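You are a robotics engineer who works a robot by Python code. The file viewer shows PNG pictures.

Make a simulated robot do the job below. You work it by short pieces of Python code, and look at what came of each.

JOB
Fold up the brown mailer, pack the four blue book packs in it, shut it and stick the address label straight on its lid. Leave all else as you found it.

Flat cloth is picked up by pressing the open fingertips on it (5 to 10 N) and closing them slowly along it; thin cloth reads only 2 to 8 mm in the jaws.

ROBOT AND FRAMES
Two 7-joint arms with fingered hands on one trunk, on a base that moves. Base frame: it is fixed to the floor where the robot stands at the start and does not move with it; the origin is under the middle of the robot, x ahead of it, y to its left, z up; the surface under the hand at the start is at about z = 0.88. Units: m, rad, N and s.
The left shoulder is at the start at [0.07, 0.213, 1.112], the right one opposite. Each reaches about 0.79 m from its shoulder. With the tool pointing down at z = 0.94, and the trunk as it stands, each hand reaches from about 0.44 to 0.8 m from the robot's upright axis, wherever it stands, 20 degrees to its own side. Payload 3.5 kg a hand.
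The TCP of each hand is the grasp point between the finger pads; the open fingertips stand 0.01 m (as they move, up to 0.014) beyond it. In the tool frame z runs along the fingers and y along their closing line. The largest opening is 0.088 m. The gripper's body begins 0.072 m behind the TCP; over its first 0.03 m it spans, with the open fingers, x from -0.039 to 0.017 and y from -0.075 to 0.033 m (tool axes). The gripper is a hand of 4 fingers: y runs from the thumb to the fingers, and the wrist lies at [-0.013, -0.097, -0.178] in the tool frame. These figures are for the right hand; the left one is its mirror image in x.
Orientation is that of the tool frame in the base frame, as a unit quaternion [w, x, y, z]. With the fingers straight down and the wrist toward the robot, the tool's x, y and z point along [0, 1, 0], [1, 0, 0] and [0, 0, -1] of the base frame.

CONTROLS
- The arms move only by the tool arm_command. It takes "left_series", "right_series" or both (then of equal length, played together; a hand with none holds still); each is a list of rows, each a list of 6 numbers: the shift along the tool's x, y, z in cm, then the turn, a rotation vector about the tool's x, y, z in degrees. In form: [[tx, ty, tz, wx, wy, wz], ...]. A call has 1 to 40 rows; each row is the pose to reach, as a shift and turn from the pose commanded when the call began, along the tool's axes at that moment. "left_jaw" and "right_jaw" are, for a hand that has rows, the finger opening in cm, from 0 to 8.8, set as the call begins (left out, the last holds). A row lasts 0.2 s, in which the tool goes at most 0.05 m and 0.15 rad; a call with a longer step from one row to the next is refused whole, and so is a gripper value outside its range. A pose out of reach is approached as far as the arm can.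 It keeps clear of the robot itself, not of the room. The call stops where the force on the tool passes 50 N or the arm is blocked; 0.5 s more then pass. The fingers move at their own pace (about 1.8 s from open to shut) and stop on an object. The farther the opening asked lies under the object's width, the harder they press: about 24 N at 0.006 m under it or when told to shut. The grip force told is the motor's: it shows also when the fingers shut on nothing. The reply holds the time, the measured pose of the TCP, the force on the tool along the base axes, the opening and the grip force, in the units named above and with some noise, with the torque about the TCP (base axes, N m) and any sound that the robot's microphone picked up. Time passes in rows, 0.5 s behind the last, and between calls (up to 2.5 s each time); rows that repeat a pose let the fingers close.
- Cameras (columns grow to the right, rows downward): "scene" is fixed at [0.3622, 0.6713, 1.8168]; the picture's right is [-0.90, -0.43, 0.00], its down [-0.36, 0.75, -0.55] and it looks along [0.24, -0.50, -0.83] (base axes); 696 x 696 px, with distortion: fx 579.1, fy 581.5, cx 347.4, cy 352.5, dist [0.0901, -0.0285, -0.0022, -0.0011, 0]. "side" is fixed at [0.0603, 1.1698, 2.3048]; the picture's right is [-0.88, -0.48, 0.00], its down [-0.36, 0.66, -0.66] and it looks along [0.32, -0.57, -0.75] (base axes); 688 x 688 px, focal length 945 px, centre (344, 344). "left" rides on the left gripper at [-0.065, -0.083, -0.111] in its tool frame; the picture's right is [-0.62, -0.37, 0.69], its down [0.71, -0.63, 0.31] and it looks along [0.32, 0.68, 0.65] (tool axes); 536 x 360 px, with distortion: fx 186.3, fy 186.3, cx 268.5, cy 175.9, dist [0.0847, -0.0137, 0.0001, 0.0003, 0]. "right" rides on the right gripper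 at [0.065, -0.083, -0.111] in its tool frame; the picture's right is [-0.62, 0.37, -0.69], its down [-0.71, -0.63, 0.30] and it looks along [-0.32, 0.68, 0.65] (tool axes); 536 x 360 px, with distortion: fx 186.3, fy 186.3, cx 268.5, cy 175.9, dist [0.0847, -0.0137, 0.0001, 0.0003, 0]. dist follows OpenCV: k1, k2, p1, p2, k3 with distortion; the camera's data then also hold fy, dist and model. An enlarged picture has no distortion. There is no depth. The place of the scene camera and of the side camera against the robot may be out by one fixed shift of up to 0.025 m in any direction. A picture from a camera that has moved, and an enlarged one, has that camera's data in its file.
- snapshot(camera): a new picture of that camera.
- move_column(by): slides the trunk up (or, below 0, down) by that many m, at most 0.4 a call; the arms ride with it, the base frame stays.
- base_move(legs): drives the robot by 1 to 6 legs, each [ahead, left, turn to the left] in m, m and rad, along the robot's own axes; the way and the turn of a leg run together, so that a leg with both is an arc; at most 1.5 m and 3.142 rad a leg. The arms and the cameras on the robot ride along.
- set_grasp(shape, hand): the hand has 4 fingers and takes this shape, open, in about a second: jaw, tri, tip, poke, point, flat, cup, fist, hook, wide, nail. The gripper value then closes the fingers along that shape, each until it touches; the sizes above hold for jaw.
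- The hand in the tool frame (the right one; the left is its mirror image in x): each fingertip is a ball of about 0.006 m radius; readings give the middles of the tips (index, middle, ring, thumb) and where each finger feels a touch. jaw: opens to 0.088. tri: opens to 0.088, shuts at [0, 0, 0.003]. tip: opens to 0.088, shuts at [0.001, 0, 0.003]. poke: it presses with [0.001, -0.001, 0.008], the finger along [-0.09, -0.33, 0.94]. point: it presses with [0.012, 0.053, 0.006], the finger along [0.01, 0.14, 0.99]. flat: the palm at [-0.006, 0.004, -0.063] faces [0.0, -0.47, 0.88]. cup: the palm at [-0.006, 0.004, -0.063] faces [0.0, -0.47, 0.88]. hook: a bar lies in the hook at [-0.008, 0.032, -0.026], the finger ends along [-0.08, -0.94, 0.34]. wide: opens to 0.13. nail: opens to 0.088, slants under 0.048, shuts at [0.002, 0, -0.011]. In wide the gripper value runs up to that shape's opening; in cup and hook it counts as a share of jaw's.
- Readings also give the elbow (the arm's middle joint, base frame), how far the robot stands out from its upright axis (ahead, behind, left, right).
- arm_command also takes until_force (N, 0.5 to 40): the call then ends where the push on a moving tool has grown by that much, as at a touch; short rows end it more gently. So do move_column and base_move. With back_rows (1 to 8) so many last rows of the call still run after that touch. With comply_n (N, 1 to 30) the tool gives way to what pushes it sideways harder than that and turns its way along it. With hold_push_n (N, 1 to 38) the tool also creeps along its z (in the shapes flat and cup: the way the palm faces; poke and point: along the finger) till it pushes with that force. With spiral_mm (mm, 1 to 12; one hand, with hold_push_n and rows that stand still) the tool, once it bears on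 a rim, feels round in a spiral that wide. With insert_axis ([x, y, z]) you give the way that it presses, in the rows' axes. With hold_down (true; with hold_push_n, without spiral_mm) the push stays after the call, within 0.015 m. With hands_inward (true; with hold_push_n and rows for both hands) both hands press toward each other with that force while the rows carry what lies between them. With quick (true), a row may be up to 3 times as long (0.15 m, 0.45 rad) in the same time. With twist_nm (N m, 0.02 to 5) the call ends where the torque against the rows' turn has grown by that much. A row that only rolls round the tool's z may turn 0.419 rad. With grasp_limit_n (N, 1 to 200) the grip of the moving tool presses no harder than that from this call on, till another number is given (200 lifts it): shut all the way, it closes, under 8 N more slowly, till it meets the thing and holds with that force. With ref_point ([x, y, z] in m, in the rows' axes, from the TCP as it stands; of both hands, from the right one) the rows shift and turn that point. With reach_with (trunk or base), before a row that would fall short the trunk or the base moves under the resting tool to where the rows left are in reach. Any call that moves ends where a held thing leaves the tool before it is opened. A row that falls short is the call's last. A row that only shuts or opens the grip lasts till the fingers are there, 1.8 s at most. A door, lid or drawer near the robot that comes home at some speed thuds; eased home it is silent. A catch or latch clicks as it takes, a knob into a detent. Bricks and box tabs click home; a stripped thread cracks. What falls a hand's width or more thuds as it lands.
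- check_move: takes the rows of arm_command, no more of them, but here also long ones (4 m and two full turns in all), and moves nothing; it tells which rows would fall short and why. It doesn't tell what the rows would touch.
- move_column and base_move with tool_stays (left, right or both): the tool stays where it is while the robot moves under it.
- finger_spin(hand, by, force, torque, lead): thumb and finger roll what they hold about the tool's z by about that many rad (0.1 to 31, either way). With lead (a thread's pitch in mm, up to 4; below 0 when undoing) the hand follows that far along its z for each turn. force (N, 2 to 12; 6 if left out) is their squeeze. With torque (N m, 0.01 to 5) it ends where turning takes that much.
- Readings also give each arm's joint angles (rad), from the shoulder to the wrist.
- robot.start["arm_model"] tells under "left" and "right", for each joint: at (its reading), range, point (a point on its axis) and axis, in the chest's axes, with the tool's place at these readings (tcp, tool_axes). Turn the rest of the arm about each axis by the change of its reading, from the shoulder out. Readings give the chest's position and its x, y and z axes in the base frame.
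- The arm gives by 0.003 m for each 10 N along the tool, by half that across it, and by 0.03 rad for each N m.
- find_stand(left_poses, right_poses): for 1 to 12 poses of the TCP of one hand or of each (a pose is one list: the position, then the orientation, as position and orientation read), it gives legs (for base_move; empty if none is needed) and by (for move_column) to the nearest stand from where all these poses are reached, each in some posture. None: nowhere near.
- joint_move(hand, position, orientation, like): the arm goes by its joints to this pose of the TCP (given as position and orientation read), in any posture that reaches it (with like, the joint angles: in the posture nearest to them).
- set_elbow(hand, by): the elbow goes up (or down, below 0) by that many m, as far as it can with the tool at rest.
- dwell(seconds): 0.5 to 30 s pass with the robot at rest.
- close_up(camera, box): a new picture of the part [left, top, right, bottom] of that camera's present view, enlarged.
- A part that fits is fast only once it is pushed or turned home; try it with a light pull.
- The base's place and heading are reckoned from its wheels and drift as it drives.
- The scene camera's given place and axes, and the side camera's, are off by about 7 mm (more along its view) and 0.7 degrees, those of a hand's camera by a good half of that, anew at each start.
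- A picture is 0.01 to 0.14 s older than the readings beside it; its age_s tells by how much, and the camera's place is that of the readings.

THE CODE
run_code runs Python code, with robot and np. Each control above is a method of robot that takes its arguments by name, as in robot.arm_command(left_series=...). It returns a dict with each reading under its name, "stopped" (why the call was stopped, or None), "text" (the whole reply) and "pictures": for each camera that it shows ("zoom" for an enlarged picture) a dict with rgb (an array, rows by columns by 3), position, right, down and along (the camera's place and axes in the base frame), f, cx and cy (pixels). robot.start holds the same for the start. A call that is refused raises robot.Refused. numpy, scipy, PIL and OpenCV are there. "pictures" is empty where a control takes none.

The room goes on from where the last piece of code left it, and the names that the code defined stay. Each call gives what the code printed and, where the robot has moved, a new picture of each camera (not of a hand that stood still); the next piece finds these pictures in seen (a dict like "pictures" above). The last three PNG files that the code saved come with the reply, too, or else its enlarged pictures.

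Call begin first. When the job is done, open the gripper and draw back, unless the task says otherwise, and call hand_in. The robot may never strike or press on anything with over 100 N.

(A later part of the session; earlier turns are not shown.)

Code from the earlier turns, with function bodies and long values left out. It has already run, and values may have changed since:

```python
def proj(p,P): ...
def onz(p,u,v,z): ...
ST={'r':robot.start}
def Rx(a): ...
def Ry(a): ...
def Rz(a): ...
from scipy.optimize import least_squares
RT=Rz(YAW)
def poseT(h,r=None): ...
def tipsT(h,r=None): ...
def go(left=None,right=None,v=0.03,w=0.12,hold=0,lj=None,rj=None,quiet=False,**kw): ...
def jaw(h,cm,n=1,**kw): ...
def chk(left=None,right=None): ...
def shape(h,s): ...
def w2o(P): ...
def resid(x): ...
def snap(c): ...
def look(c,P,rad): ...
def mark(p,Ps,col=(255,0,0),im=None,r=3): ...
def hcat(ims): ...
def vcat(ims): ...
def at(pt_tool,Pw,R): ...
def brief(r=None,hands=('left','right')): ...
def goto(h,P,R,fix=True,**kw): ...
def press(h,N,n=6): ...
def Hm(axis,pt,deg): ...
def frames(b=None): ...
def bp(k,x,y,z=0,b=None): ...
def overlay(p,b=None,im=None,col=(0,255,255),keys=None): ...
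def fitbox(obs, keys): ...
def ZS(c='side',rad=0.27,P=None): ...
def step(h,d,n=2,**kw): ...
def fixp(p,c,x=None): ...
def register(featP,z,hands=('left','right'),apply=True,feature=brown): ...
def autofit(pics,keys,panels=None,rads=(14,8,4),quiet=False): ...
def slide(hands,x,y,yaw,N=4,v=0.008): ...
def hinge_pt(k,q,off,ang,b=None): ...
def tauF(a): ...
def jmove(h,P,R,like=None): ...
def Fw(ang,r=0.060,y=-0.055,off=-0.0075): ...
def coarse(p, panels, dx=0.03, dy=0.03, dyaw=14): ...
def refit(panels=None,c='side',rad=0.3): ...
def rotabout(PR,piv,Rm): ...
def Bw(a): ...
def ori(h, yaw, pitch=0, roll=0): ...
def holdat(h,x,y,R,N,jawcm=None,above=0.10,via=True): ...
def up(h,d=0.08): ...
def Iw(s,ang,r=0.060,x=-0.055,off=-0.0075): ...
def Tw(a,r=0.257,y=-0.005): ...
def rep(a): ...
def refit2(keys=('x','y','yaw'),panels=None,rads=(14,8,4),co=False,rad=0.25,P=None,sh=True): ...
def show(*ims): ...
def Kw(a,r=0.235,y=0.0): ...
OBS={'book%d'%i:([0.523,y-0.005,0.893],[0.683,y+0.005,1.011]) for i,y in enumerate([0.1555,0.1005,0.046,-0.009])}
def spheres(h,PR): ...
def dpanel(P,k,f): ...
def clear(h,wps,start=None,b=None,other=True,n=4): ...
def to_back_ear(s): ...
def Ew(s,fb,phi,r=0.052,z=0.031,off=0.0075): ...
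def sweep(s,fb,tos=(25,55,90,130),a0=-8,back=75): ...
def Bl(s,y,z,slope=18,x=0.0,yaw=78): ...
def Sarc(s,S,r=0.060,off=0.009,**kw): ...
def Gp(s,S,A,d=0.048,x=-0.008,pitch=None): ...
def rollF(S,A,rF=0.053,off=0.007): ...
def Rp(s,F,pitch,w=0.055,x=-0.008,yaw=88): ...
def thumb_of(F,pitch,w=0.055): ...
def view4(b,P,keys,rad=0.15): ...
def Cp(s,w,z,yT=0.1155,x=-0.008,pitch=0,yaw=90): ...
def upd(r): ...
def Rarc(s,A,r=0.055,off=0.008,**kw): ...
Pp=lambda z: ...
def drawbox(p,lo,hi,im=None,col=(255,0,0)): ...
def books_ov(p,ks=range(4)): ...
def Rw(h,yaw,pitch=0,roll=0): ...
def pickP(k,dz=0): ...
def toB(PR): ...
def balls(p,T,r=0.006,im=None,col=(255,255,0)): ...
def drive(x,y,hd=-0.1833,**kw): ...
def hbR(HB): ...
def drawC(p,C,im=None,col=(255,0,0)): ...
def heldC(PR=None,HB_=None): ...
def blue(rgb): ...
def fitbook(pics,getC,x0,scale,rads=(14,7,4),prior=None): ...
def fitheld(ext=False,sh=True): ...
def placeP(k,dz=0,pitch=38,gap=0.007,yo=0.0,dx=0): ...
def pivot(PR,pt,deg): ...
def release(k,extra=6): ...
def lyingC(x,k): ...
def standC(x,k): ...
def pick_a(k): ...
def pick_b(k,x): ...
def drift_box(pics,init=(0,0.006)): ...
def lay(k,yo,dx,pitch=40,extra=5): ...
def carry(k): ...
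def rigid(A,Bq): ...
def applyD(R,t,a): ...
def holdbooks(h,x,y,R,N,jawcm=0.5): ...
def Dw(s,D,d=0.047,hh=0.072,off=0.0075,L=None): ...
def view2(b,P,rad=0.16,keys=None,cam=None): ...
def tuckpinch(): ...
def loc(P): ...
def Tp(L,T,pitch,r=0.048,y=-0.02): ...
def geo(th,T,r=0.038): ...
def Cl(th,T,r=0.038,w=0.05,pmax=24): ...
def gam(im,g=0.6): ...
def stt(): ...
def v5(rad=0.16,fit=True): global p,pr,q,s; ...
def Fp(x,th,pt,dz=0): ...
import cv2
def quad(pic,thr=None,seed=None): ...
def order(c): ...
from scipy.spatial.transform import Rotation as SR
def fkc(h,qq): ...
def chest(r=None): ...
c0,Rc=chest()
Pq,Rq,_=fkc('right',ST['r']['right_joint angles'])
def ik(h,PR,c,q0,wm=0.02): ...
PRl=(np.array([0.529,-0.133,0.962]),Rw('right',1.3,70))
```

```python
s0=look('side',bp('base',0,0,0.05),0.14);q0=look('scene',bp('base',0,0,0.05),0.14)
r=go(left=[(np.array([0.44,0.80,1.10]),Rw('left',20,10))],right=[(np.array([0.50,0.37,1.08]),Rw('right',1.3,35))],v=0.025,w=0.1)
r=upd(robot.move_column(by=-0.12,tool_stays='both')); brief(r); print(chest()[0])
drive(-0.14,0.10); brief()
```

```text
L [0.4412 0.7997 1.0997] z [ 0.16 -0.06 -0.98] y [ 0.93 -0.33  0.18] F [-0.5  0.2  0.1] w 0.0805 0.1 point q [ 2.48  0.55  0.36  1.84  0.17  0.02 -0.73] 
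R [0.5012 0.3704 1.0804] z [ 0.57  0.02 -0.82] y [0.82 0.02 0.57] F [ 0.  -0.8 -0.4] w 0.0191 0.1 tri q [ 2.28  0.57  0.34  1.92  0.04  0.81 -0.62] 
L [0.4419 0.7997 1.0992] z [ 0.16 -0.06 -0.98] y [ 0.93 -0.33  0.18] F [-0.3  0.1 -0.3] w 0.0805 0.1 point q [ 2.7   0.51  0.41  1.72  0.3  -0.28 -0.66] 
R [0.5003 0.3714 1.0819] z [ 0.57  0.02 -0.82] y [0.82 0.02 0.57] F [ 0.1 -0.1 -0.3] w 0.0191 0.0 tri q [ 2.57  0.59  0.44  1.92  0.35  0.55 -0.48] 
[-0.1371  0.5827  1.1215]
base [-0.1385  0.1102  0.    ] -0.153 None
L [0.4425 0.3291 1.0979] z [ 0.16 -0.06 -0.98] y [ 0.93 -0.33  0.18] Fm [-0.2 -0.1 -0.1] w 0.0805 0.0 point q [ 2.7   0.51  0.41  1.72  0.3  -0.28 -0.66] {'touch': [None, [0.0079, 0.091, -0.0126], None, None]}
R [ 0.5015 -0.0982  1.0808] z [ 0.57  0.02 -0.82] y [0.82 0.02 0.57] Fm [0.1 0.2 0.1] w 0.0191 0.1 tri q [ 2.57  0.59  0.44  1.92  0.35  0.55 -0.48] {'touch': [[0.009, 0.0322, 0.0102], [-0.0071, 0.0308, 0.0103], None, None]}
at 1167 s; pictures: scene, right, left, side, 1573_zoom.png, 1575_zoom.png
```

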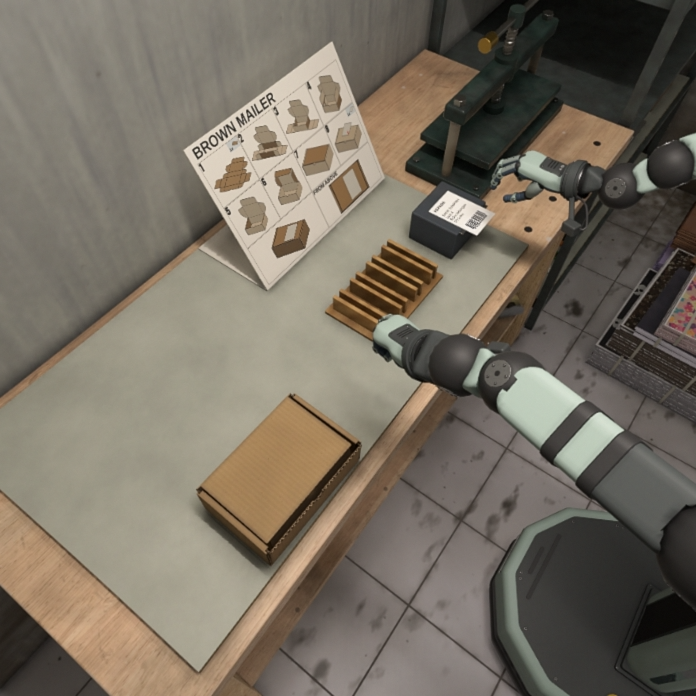

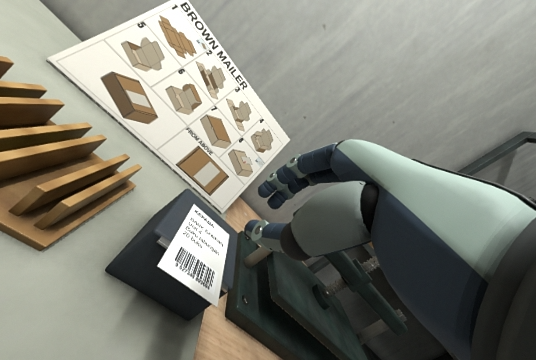

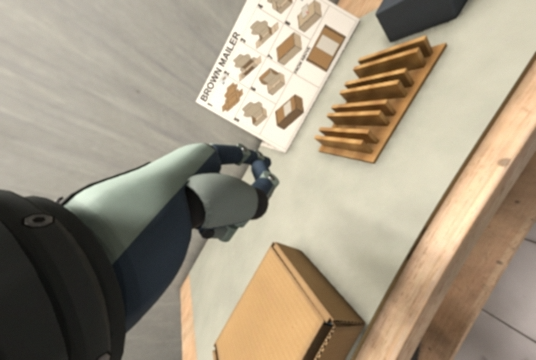

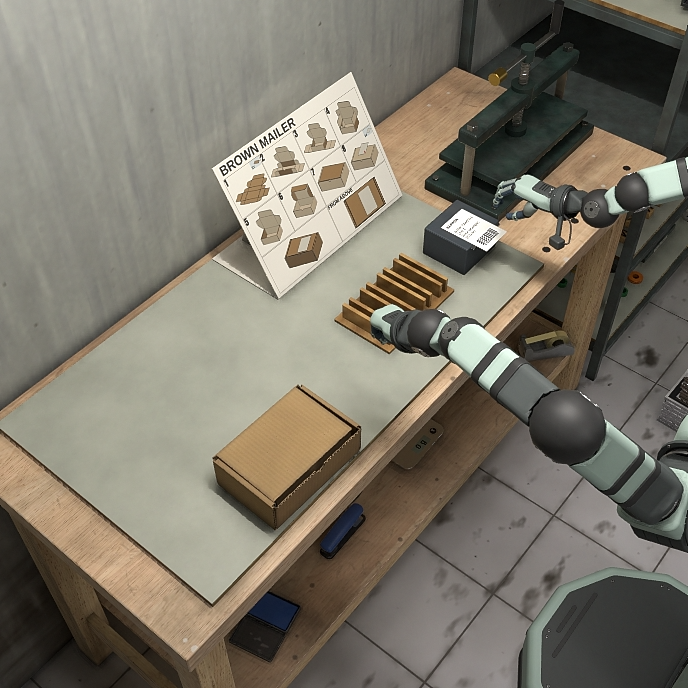

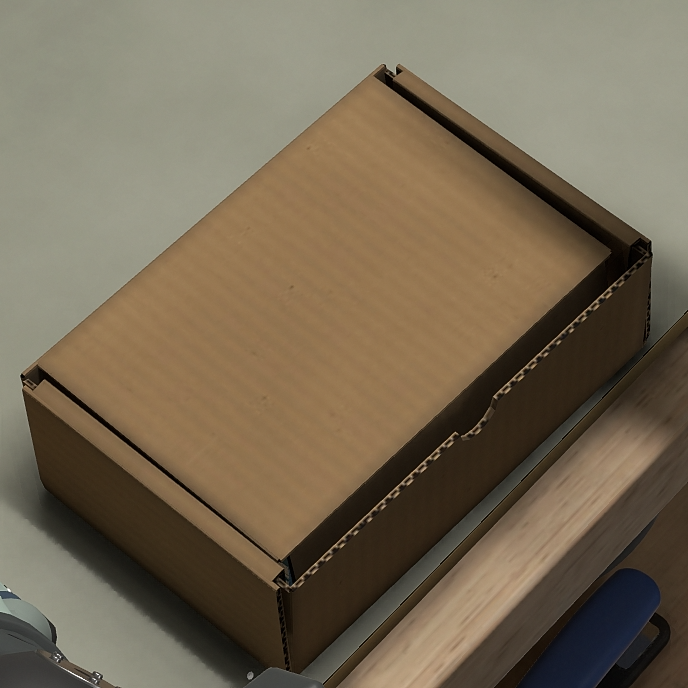

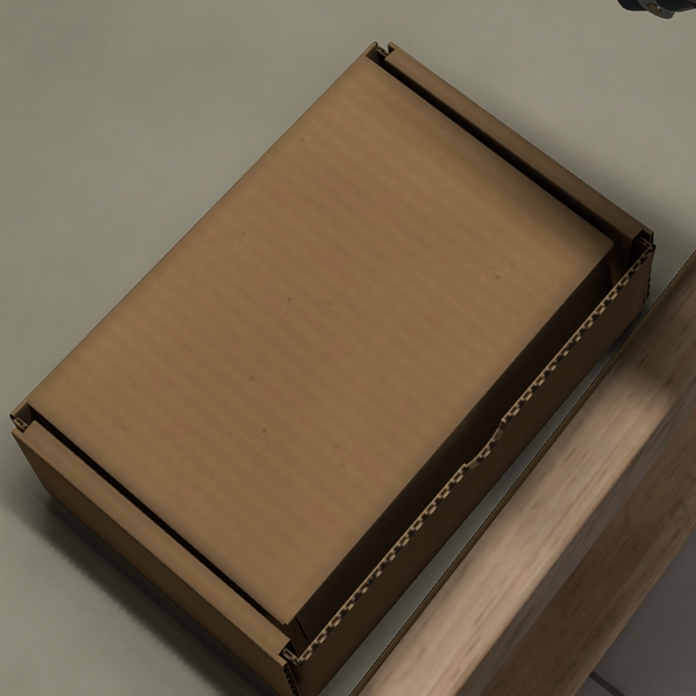

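```python
OBS['printer']=([0.54,-0.20,0.893],[0.68,-0.065,0.962])
Rl=Rw('right',1.3,70)
W_=[(np.array([0.48,-0.133,1.03]),Rl),(np.array([0.475,-0.133,0.985]),Rl)]
chk(right=W_+[(np.array([0.475,-0.133,0.962]),Rl),(np.array([0.53,-0.133,0.962]),Rl)])
clear('right',W_+[(np.array([0.475,-0.133,0.962]),Rl),(np.array([0.525,-0.133,0.962]),Rl)],n=6)
```

```text
every row is in reach
right fingertips at the last pose, as now bent (base frame): [[0.505, -0.222, 0.977], [0.504, -0.236, 0.976], [0.448, -0.241, 0.973], [0.494, -0.227, 0.947]]
clear [(('cam', 'table'), 15, 0.95), (('cam', 'board'), 25, 0.95), (('flange', 'table'), 29, 0.95), (('flange', 'board'), 30, 0.95), (('wrist', 'table'), 37, 0.95), (('stalk', 'table'), 42, 0.95)]
at 1167 s; pictures: scene, side
```

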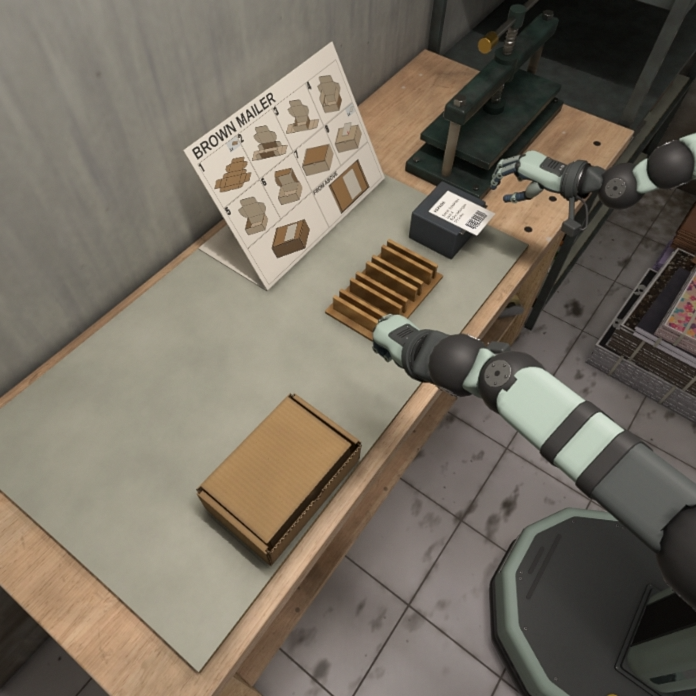

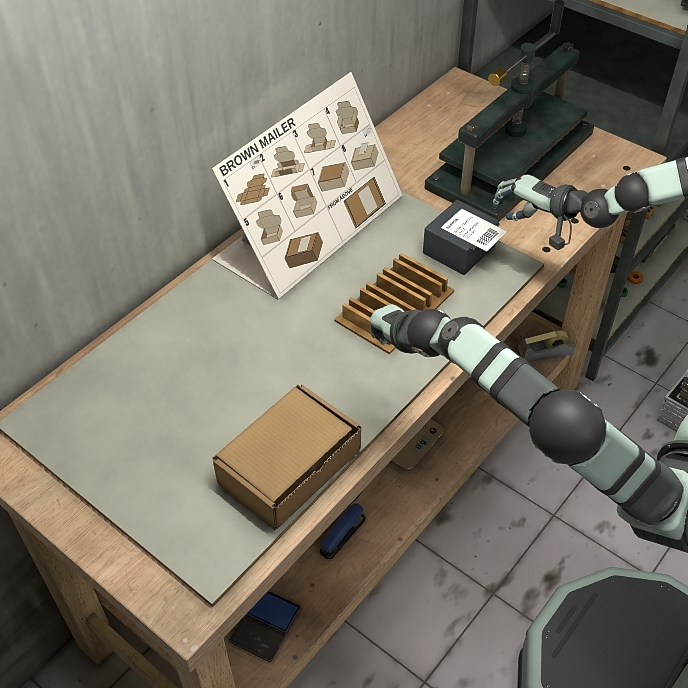

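```python
LBc=np.array([0.577,-0.133,0.962])
h1=look('right',LBc,0.09)
Rl=Rw('right',1.3,68)
r=go(right=[(np.array([0.48,-0.133,1.06]),Rl)],v=0.02,w=0.08,hold=2)
h2=look('right',LBc,0.09)
r=go(right=[(np.array([0.478,-0.133,0.972]),Rl)],v=0.015,w=0.08,hold=2,until_force=6)
h3=look('right',LBc+[-0.03,0,0],0.09)
q=look('scene',[0.51,-0.133,0.965],0.09); s=look('side',[0.51,-0.133,0.965],0.09); Tt=tipsT('right')
show(vcat([h1['rgb'],h3['rgb']]),balls(q,Tt),balls(s,Tt))
```

```text
R [ 0.4791 -0.1329  1.0615] z [ 0.92  0.02 -0.38] y [0.38 0.01 0.93] Fm [-0.3  0.2  0.1] w 0.0191 0.0 tri q [ 2.03  0.76  0.27  1.96 -1.46  0.93 -1.94] 
R [ 0.4781 -0.1326  0.9714] z [ 0.93  0.02 -0.38] y [0.38 0.01 0.93] Fm [ 0.3 -0.4 -0.2] w 0.0191 0.1 tri q [ 1.49  0.87  0.72  1.79 -1.48  0.7  -2.14]
at 1174 s; pictures: scene, right, side, v107.png
```

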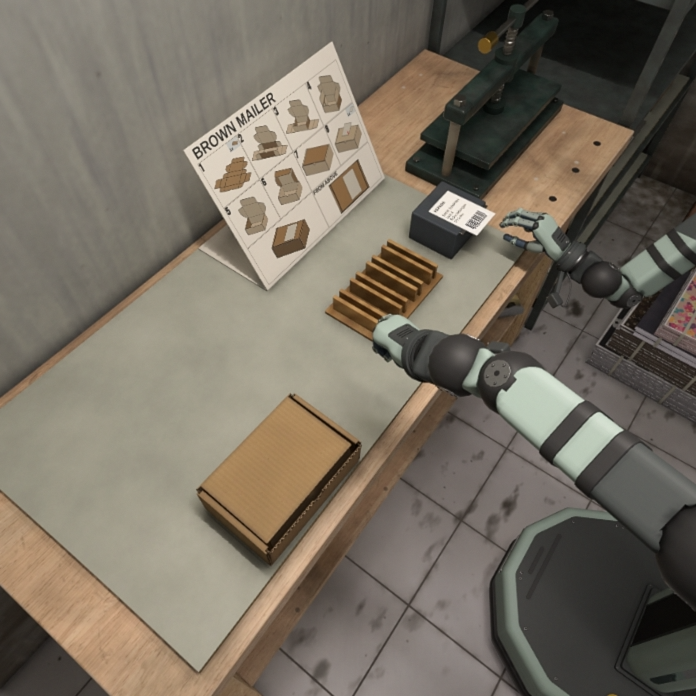

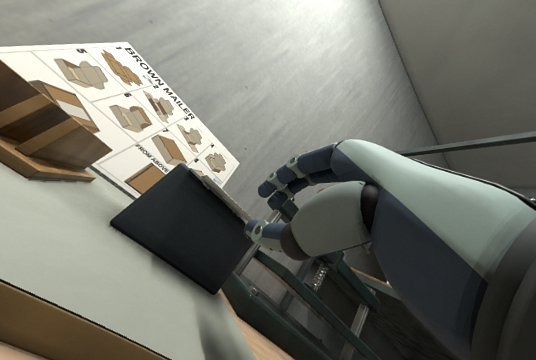

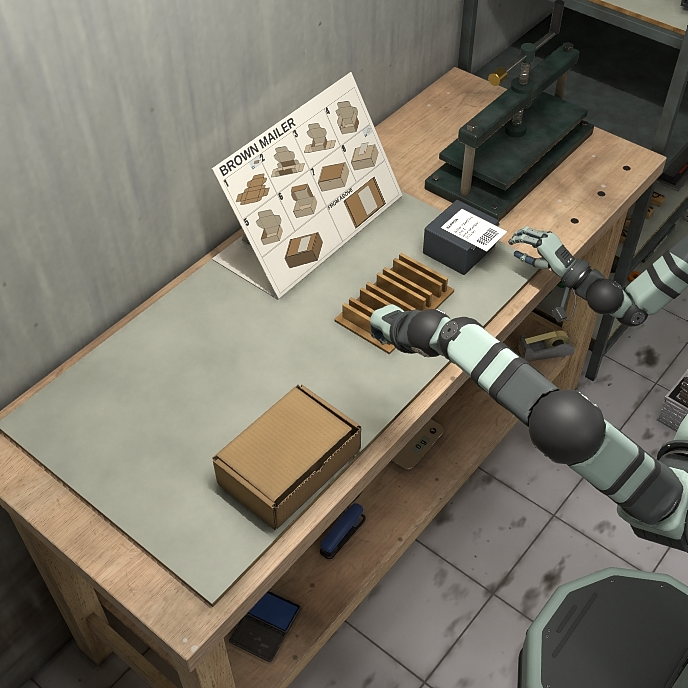

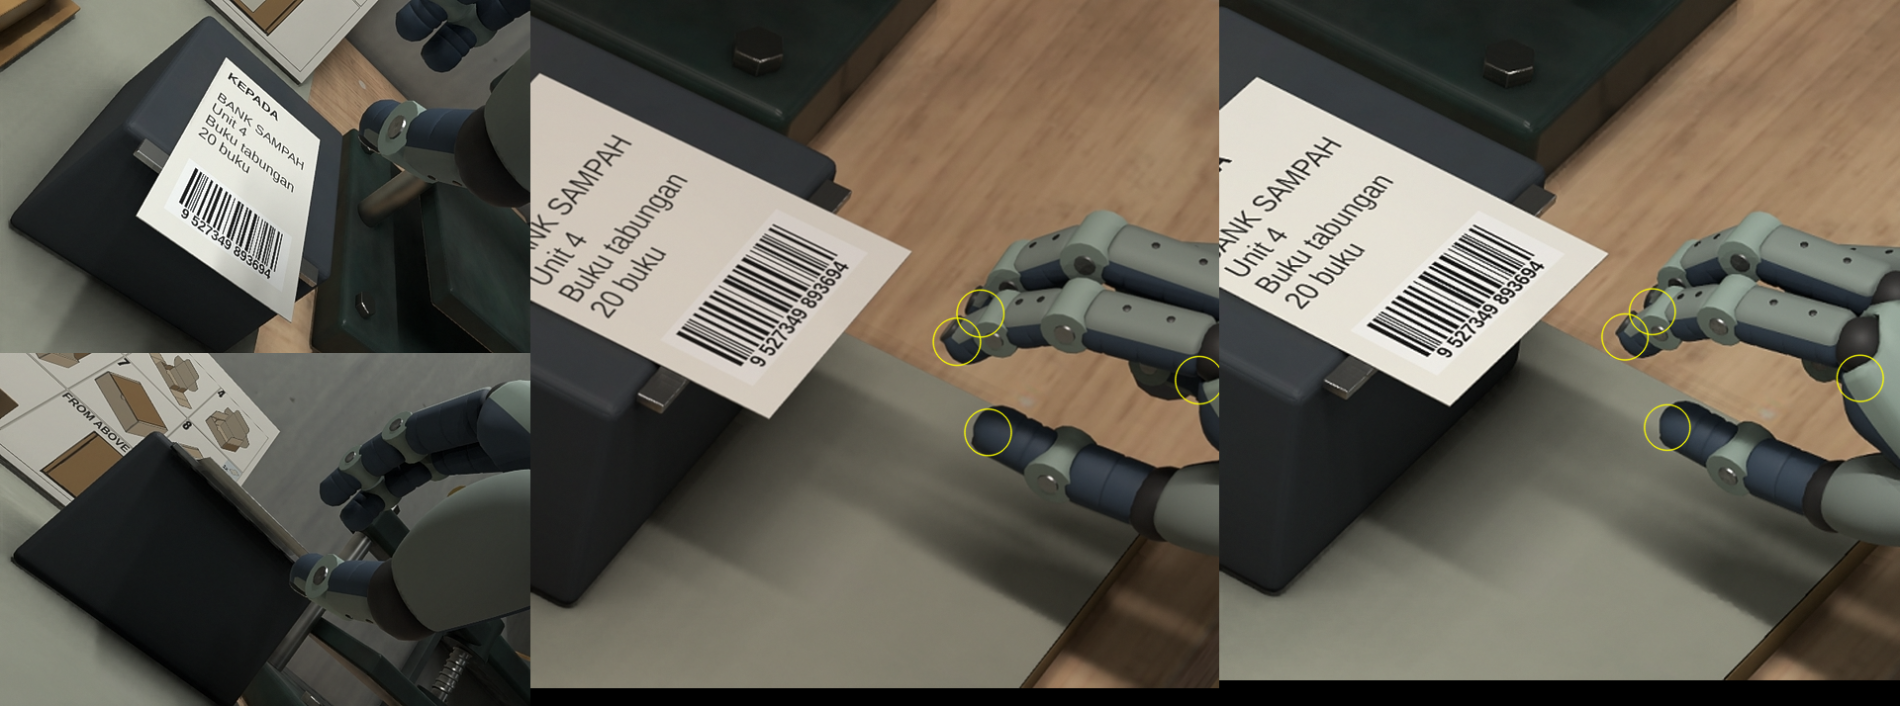

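```python
print(h1['rgb'].shape,h3['rgb'].shape)
kk=536/531
c1=np.array([[226,58],[320,138],[292,321],[135,216]])*kk
def fitlab(obs,x0,free=(0,1,2,3,4,5)):
    # obs: list of (pic,corner index,uv); corners: 0 far-left,1 far-right,2 near-right,3 near-left
    x0=np.array(x0,float); free=list(free)
    def full(x): y=x0.copy(); y[free]=x; return y
    def f(x):
        C=labC(full(x)); return np.concatenate([(proj(p,C[i])[0]-uv)*((C[i]-p['position'])@p['along'])/p['f']*1000 for p,i,uv in obs])
    s_=least_squares(f,x0[free],x_scale=np.array([.001,.001,.001,1,1,1])[free]); print('label',full(s_.x).round(4),'res',s_.fun.round(1)); return full(s_.x)
def labR(x): return Rz(x[3])@Ry(x[4])@Rx(x[5])
def labC(x): return np.array([[1,1,0],[1,-1,0],[-1,-1,0],[-1,1,0]])*[0.05715,0.0381,0]@labR(x).T+x[:3]
xl=fitlab([(h1,i,c1[i]) for i in range(4)],[0.577,-0.133,0.962,1,0,0],(0,1,2,3)); print(labC(xl).round(4))
print('cam',h3['position'])
im=np.ascontiguousarray(gam(h3['rgb'])).copy()
for a in proj(h3,labC(xl)): cv2.circle(im,(int(a[0]),int(a[1])),3,(255,0,0),1)
for a in proj(h3,labC(np.array([0.5772,-0.1326,0.962,1.3,0,0]))): cv2.circle(im,(int(a[0]),int(a[1])),3,(0,255,0),1)
show(cv2.resize(im,None,fx=2.5,fy=2.5,interpolation=cv2.INTER_CUBIC))
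print(RT.T@np.array(ST['r']['right_elbow']))
r=upd(robot.set_elbow(hand='right',by=0.08)); brief(r,('right',)); print(RT.T@np.array(ST['r']['right_elbow']))
```

```text
(357, 536, 3) (357, 536, 3)
label [ 0.5767 -0.1252  0.9667  1.4639  0.      0.    ] res [-0.3 -0.7 -0.3  0.7 -0.1  0.3  0.7 -0.2]
[[ 0.6328 -0.0856  0.9667]
 [ 0.6348 -0.1618  0.9667]
 [ 0.5205 -0.1647  0.9667]
 [ 0.5186 -0.0885  0.9667]]
cam [ 0.3488 -0.0705  0.9347]
[ 0.1483 -0.3012  1.086 ]
R [ 0.4781 -0.1326  0.9715] z [ 0.93  0.02 -0.38] y [0.38 0.01 0.93] F [-0.8 -0.3 -0.6] w 0.0191 0.0 tri q [ 1.49  0.87  0.72  1.79 -1.47  0.7  -2.13] 
  > right hand out of reach, approached as far as the arm can: row 1
[ 0.1483 -0.3012  1.086 ]
at 1175 s; pictures: scene, side, v108.png
```

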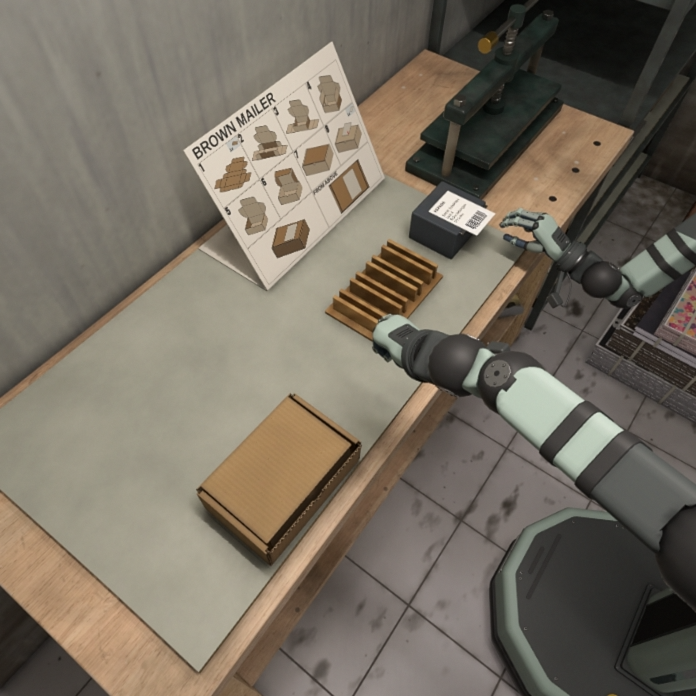

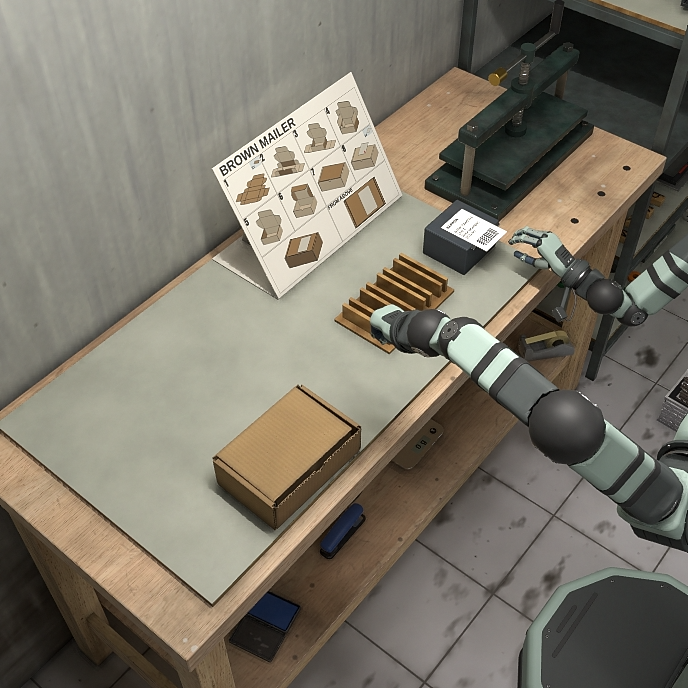

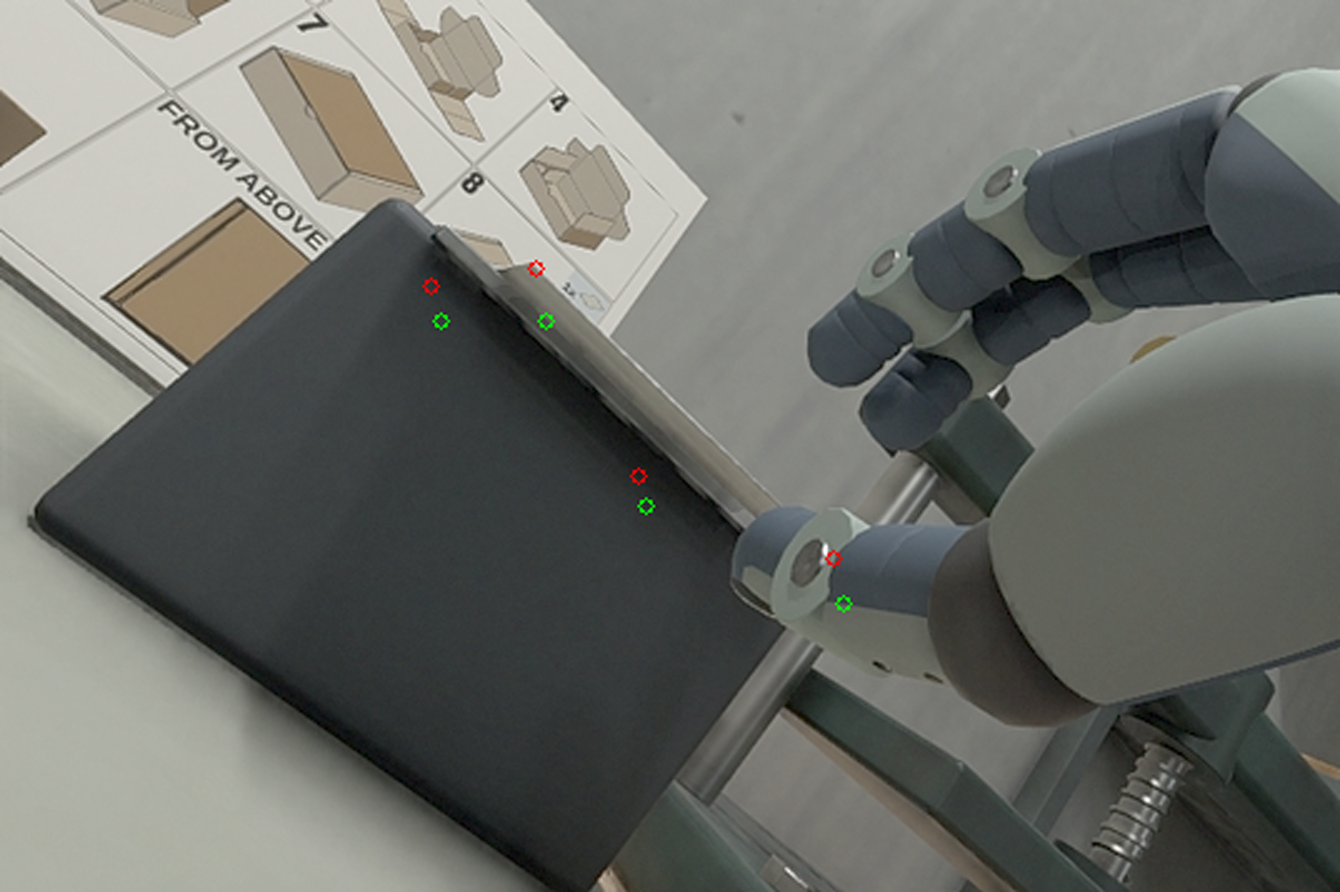

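```python
k=696/688
print('bar',onz(q,(662-531)*k,405*k,0.960),'lab corner',onz(q,(769-531)*k,418*k,0.962))
Rl=Rw('right',1.4,68)
G=at([0,0,0.003],[0.5285,-0.1264,0.9668],Rl)
r=go(right=[(G[0]-[0.03,0,0],Rl)],v=0.01,hold=1)
r=go(right=[G],v=0.005,hold=3,until_force=2.5)
def v6(P,rad=0.07):
    global q,s,h3,Tt
    h3=look('right',P,rad); q=look('scene',P,rad); s=look('side',P,rad); Tt=tipsT('right')
    show(cv2.resize(gam(h3['rgb'],0.7),None,fx=1.5,fy=1.5),q['rgb'],s['rgb'])
v6([0.54,-0.127,0.967]); print(Tt.round(4))
```

```text
bar [ 0.5437 -0.0841  0.96  ] lab corner [ 0.5189 -0.0953  0.962 ]
R [ 0.4976 -0.1265  0.9662] z [ 0.93  0.02 -0.37] y [0.37 0.01 0.93] F [0.7 0.  0.3] w 0.0191 0.1 tri q [ 1.45  0.85  0.8   1.72 -1.39  0.7  -2.08] 
R [ 0.525  -0.1268  0.9693] z [ 0.93  0.03 -0.37] y [0.37 0.01 0.93] Fm [-0.2 -0.   0.2] w 0.0191 0.1 tri q [ 1.42  0.84  0.92  1.61 -1.23  0.67 -1.97] 
[[ 0.5339 -0.1193  0.9834]
 [ 0.5348 -0.1333  0.9821]
 [ 0.4803 -0.1487  0.9807]
 [ 0.5214 -0.127   0.9534]]
at 1177 s; pictures: scene, right, side, v109.png
```

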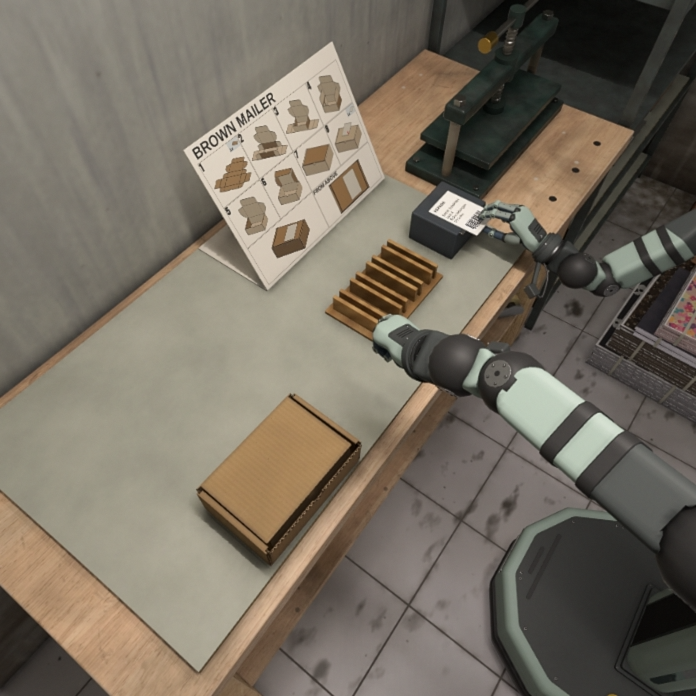

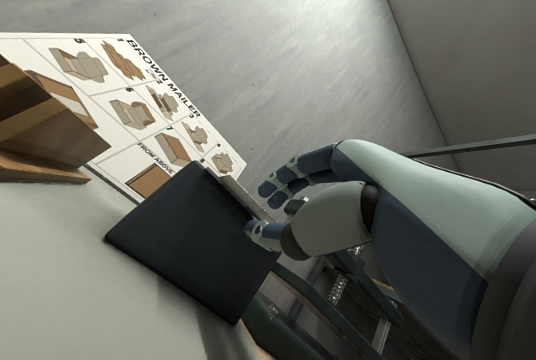

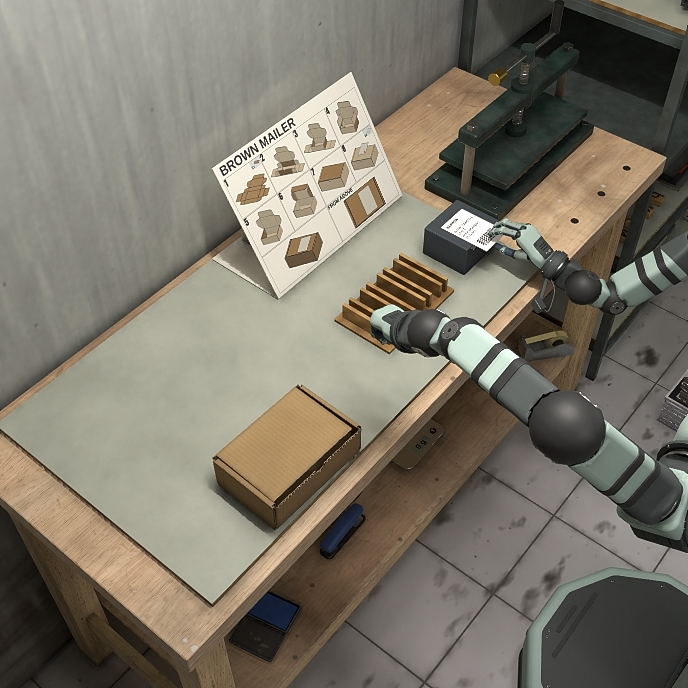

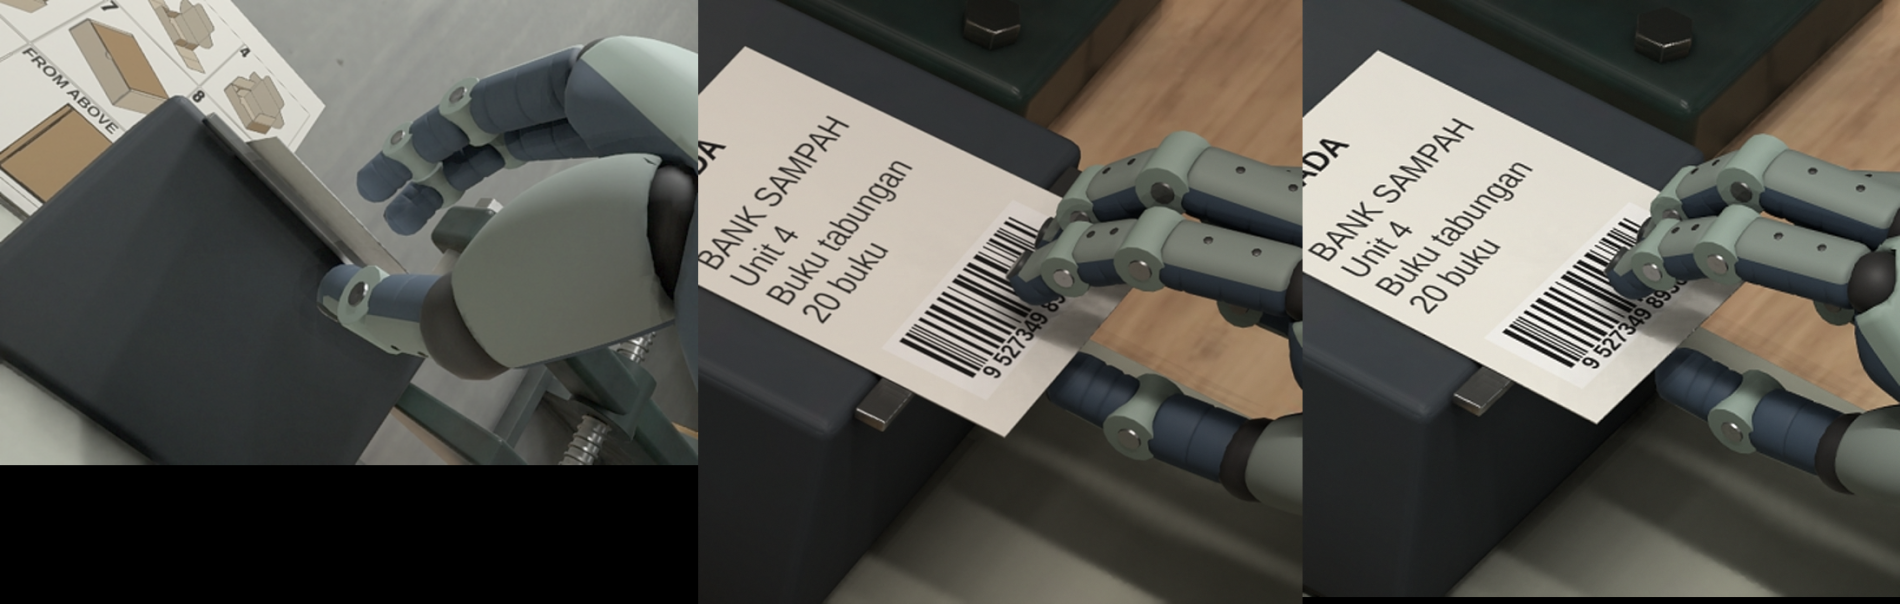

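```python
G=at([0,0,0.003],[0.5325,-0.1264,0.9668],Rl)
r=go(right=[G],v=0.003,hold=2,until_force=2.5)
jaw('right',0.7,n=3,grasp_limit_n=4)
v6([0.54,-0.127,0.967],0.05); print(Tt.round(4))
```

```text
R [ 0.5306 -0.1256  0.9682] z [ 0.93  0.02 -0.37] y [0.37 0.01 0.93] Fm [ 0.2 -0.   0.3] w 0.0191 0.0 tri q [ 1.42  0.82  0.92  1.58 -1.22  0.68 -1.96] 
R [ 0.5305 -0.1255  0.9684] z [ 0.93  0.02 -0.37] y [0.37 0.01 0.93] Fm [ 0.  -0.2 -0.1] w 0.0065 0.2 tri q [ 1.42  0.82  0.92  1.58 -1.22  0.68 -1.96] 
[[ 0.5368 -0.1175  0.9757]
 [ 0.5381 -0.1325  0.9748]
 [ 0.4855 -0.1469  0.9799]
 [ 0.5292 -0.1255  0.9578]]
at 1180 s; pictures: scene, right, side, v110.png
```

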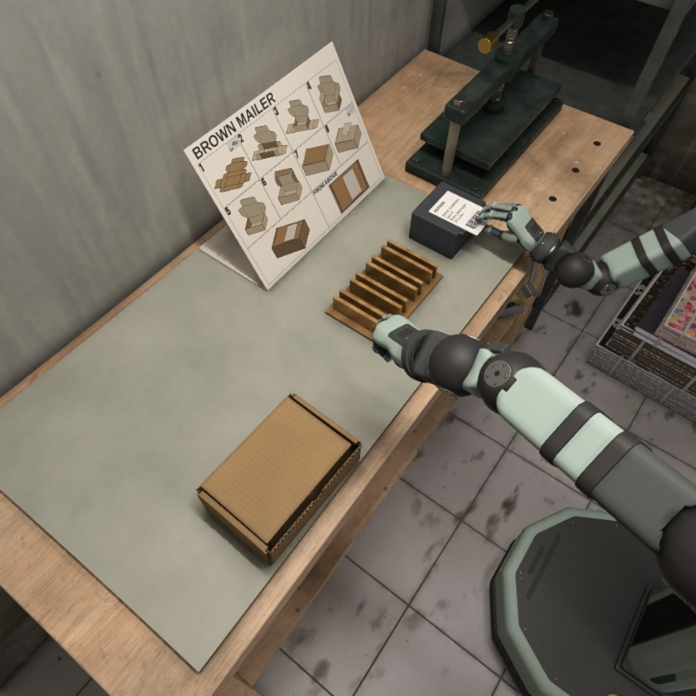

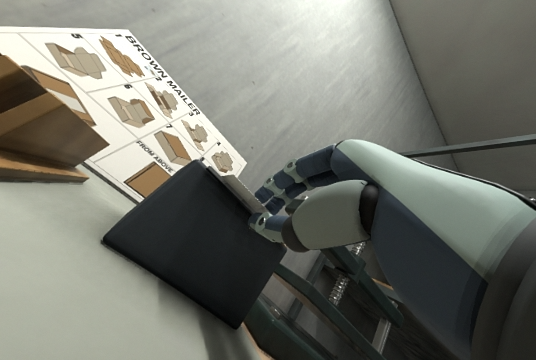

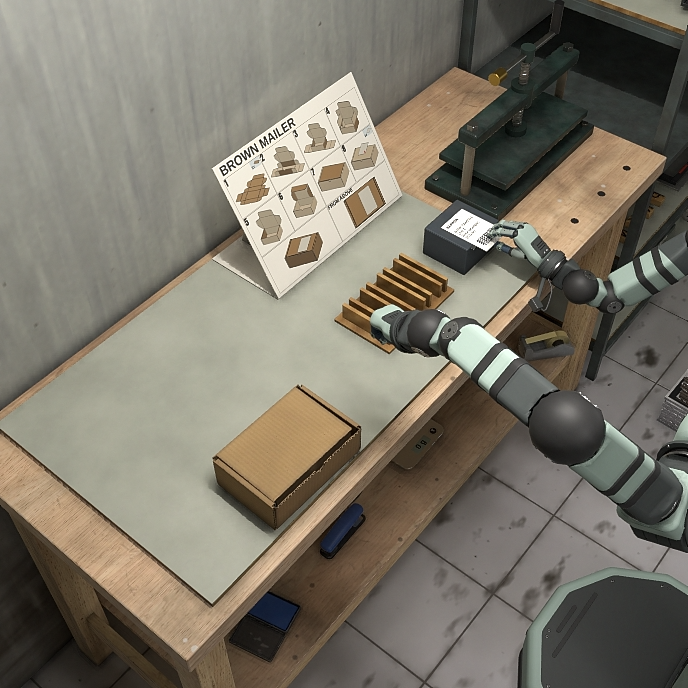

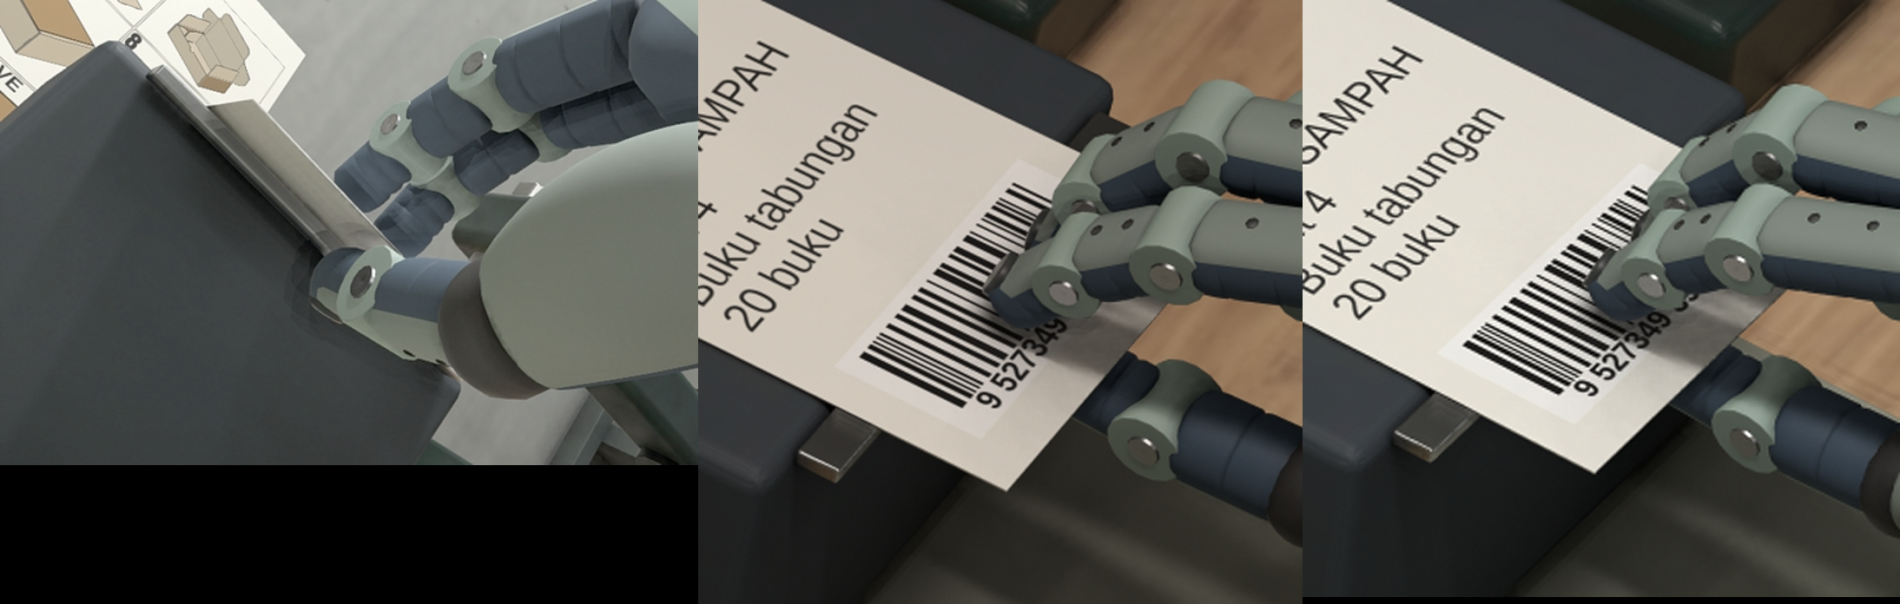

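```python
r=jaw('right',0.0,n=5,grasp_limit_n=5)
print(r['right_fingertips'])
v6([0.56,-0.127,0.967],0.085); print(Tt.round(4))
```

```text
R [ 0.5296 -0.126   0.9695] z [ 0.93  0.02 -0.37] y [0.37 0.01 0.93] Fm [-0.1 -0.1  0.3] w 0.0 5.6 tri q [ 1.42  0.82  0.92  1.58 -1.22  0.68 -1.96] {'touch': [[0.0074, -0.0001, 0.0054], [-0.0059, 0.0013, 0.0074], None, [-0.0001, -0.003, -0.0026]]}
[[0.0073, 0.0047, 0.0027], [-0.0062, 0.0048, 0.0041], [-0.0209, -0.0063, -0.0507], [0.0002, -0.0059, 0.0033]]
[[ 0.5337 -0.1186  0.9728]
 [ 0.5354 -0.1321  0.9725]
 [ 0.4807 -0.1479  0.9825]
 [ 0.5305 -0.1258  0.9628]]
at 1181 s; pictures: scene, right, side, v111.png
```

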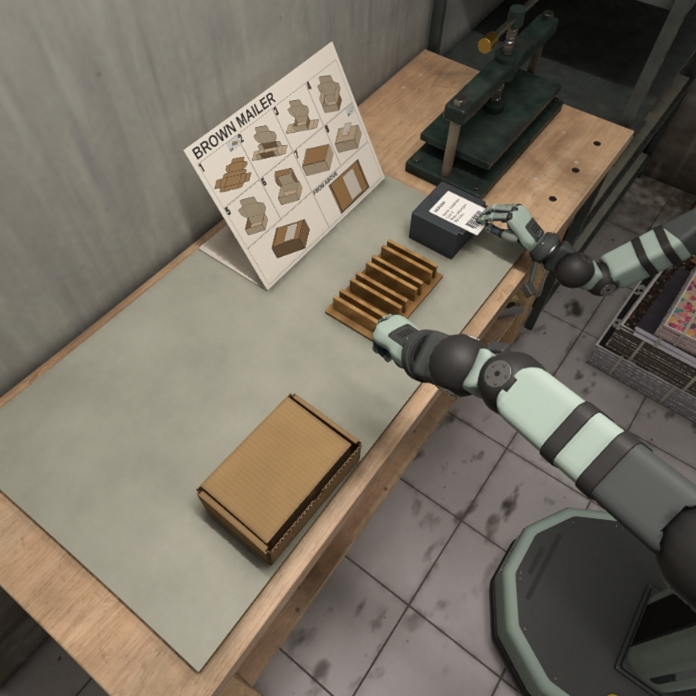

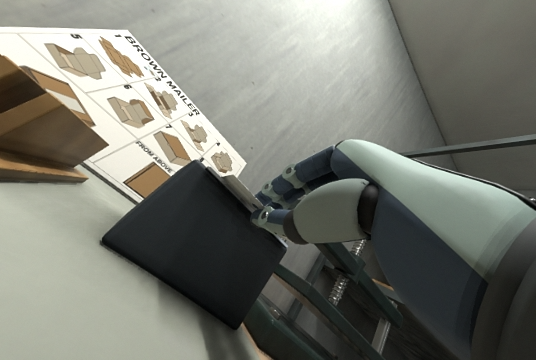

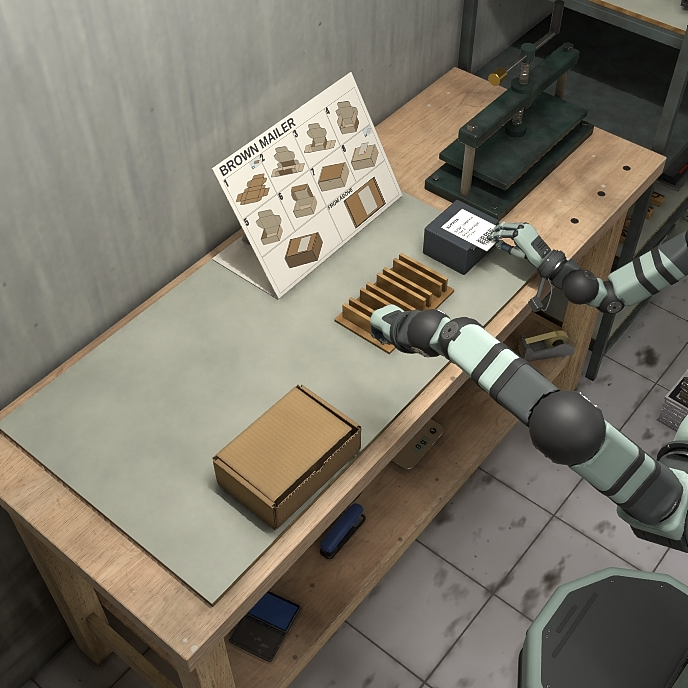

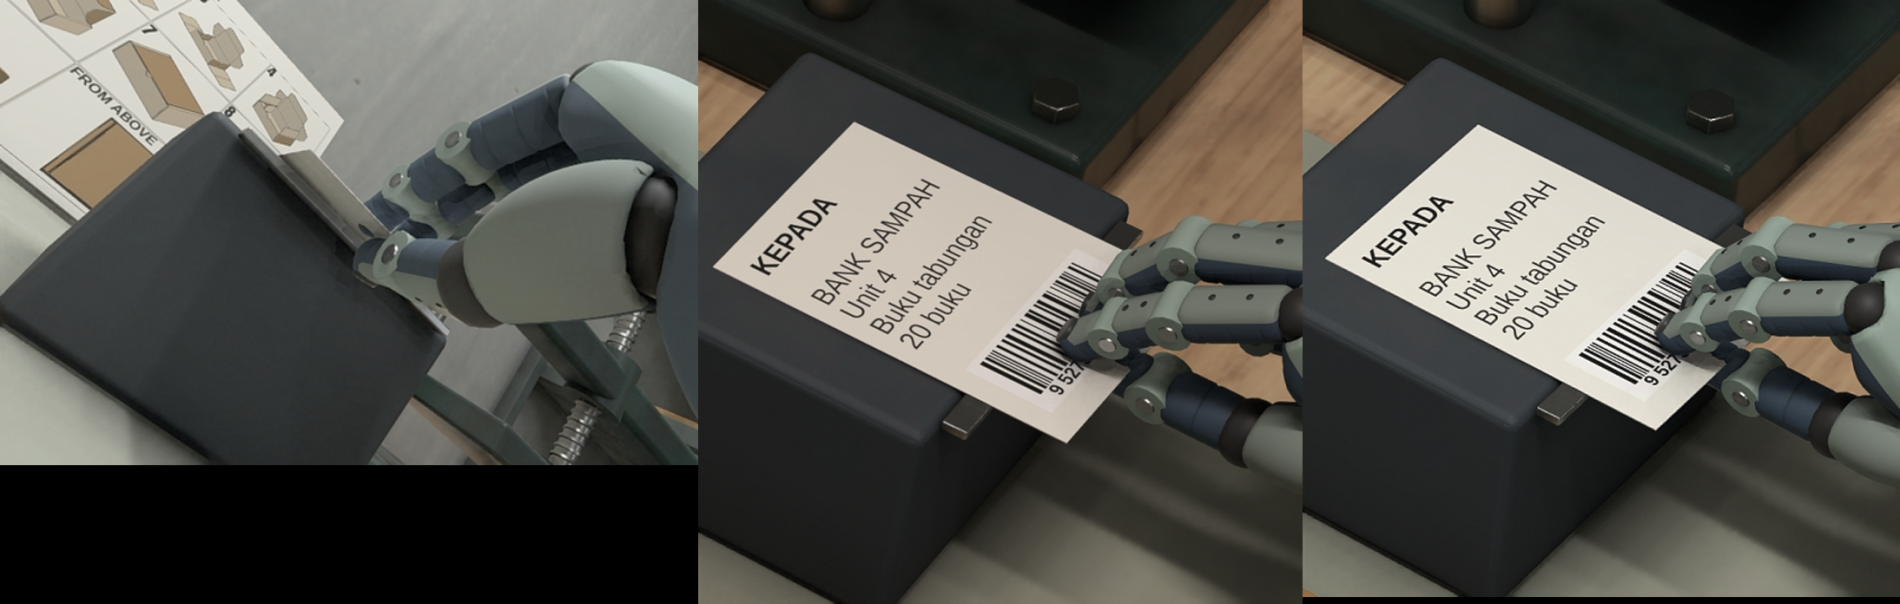

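```python
P,R=poseT('right')
r=go(right=[(P+[-0.002,0,0.02],Rl)],v=0.003,hold=3,until_force=4)
print(r['right_fingertips'])
v6([0.56,-0.127,0.975],0.085)
```

```text
R [ 0.5268 -0.1249  0.988 ] z [ 0.93  0.02 -0.38] y [0.38 0.   0.93] Fm [-0.2 -0.4  0. ] w 0.0 4.6 tri q [ 1.47  0.86  0.92  1.66 -1.18  0.7  -1.97] {'touch': [[0.0072, -0.0007, 0.0035], [-0.0067, -0.0015, 0.0053], None, [0.0002, -0.0007, 0.0028]]}
[[0.0073, 0.0047, 0.0027], [-0.0073, 0.0032, 0.0036], [-0.0217, -0.0047, -0.0543], [0.0002, -0.0059, 0.0033]]
at 1183 s; pictures: scene, right, side, v112.png
```

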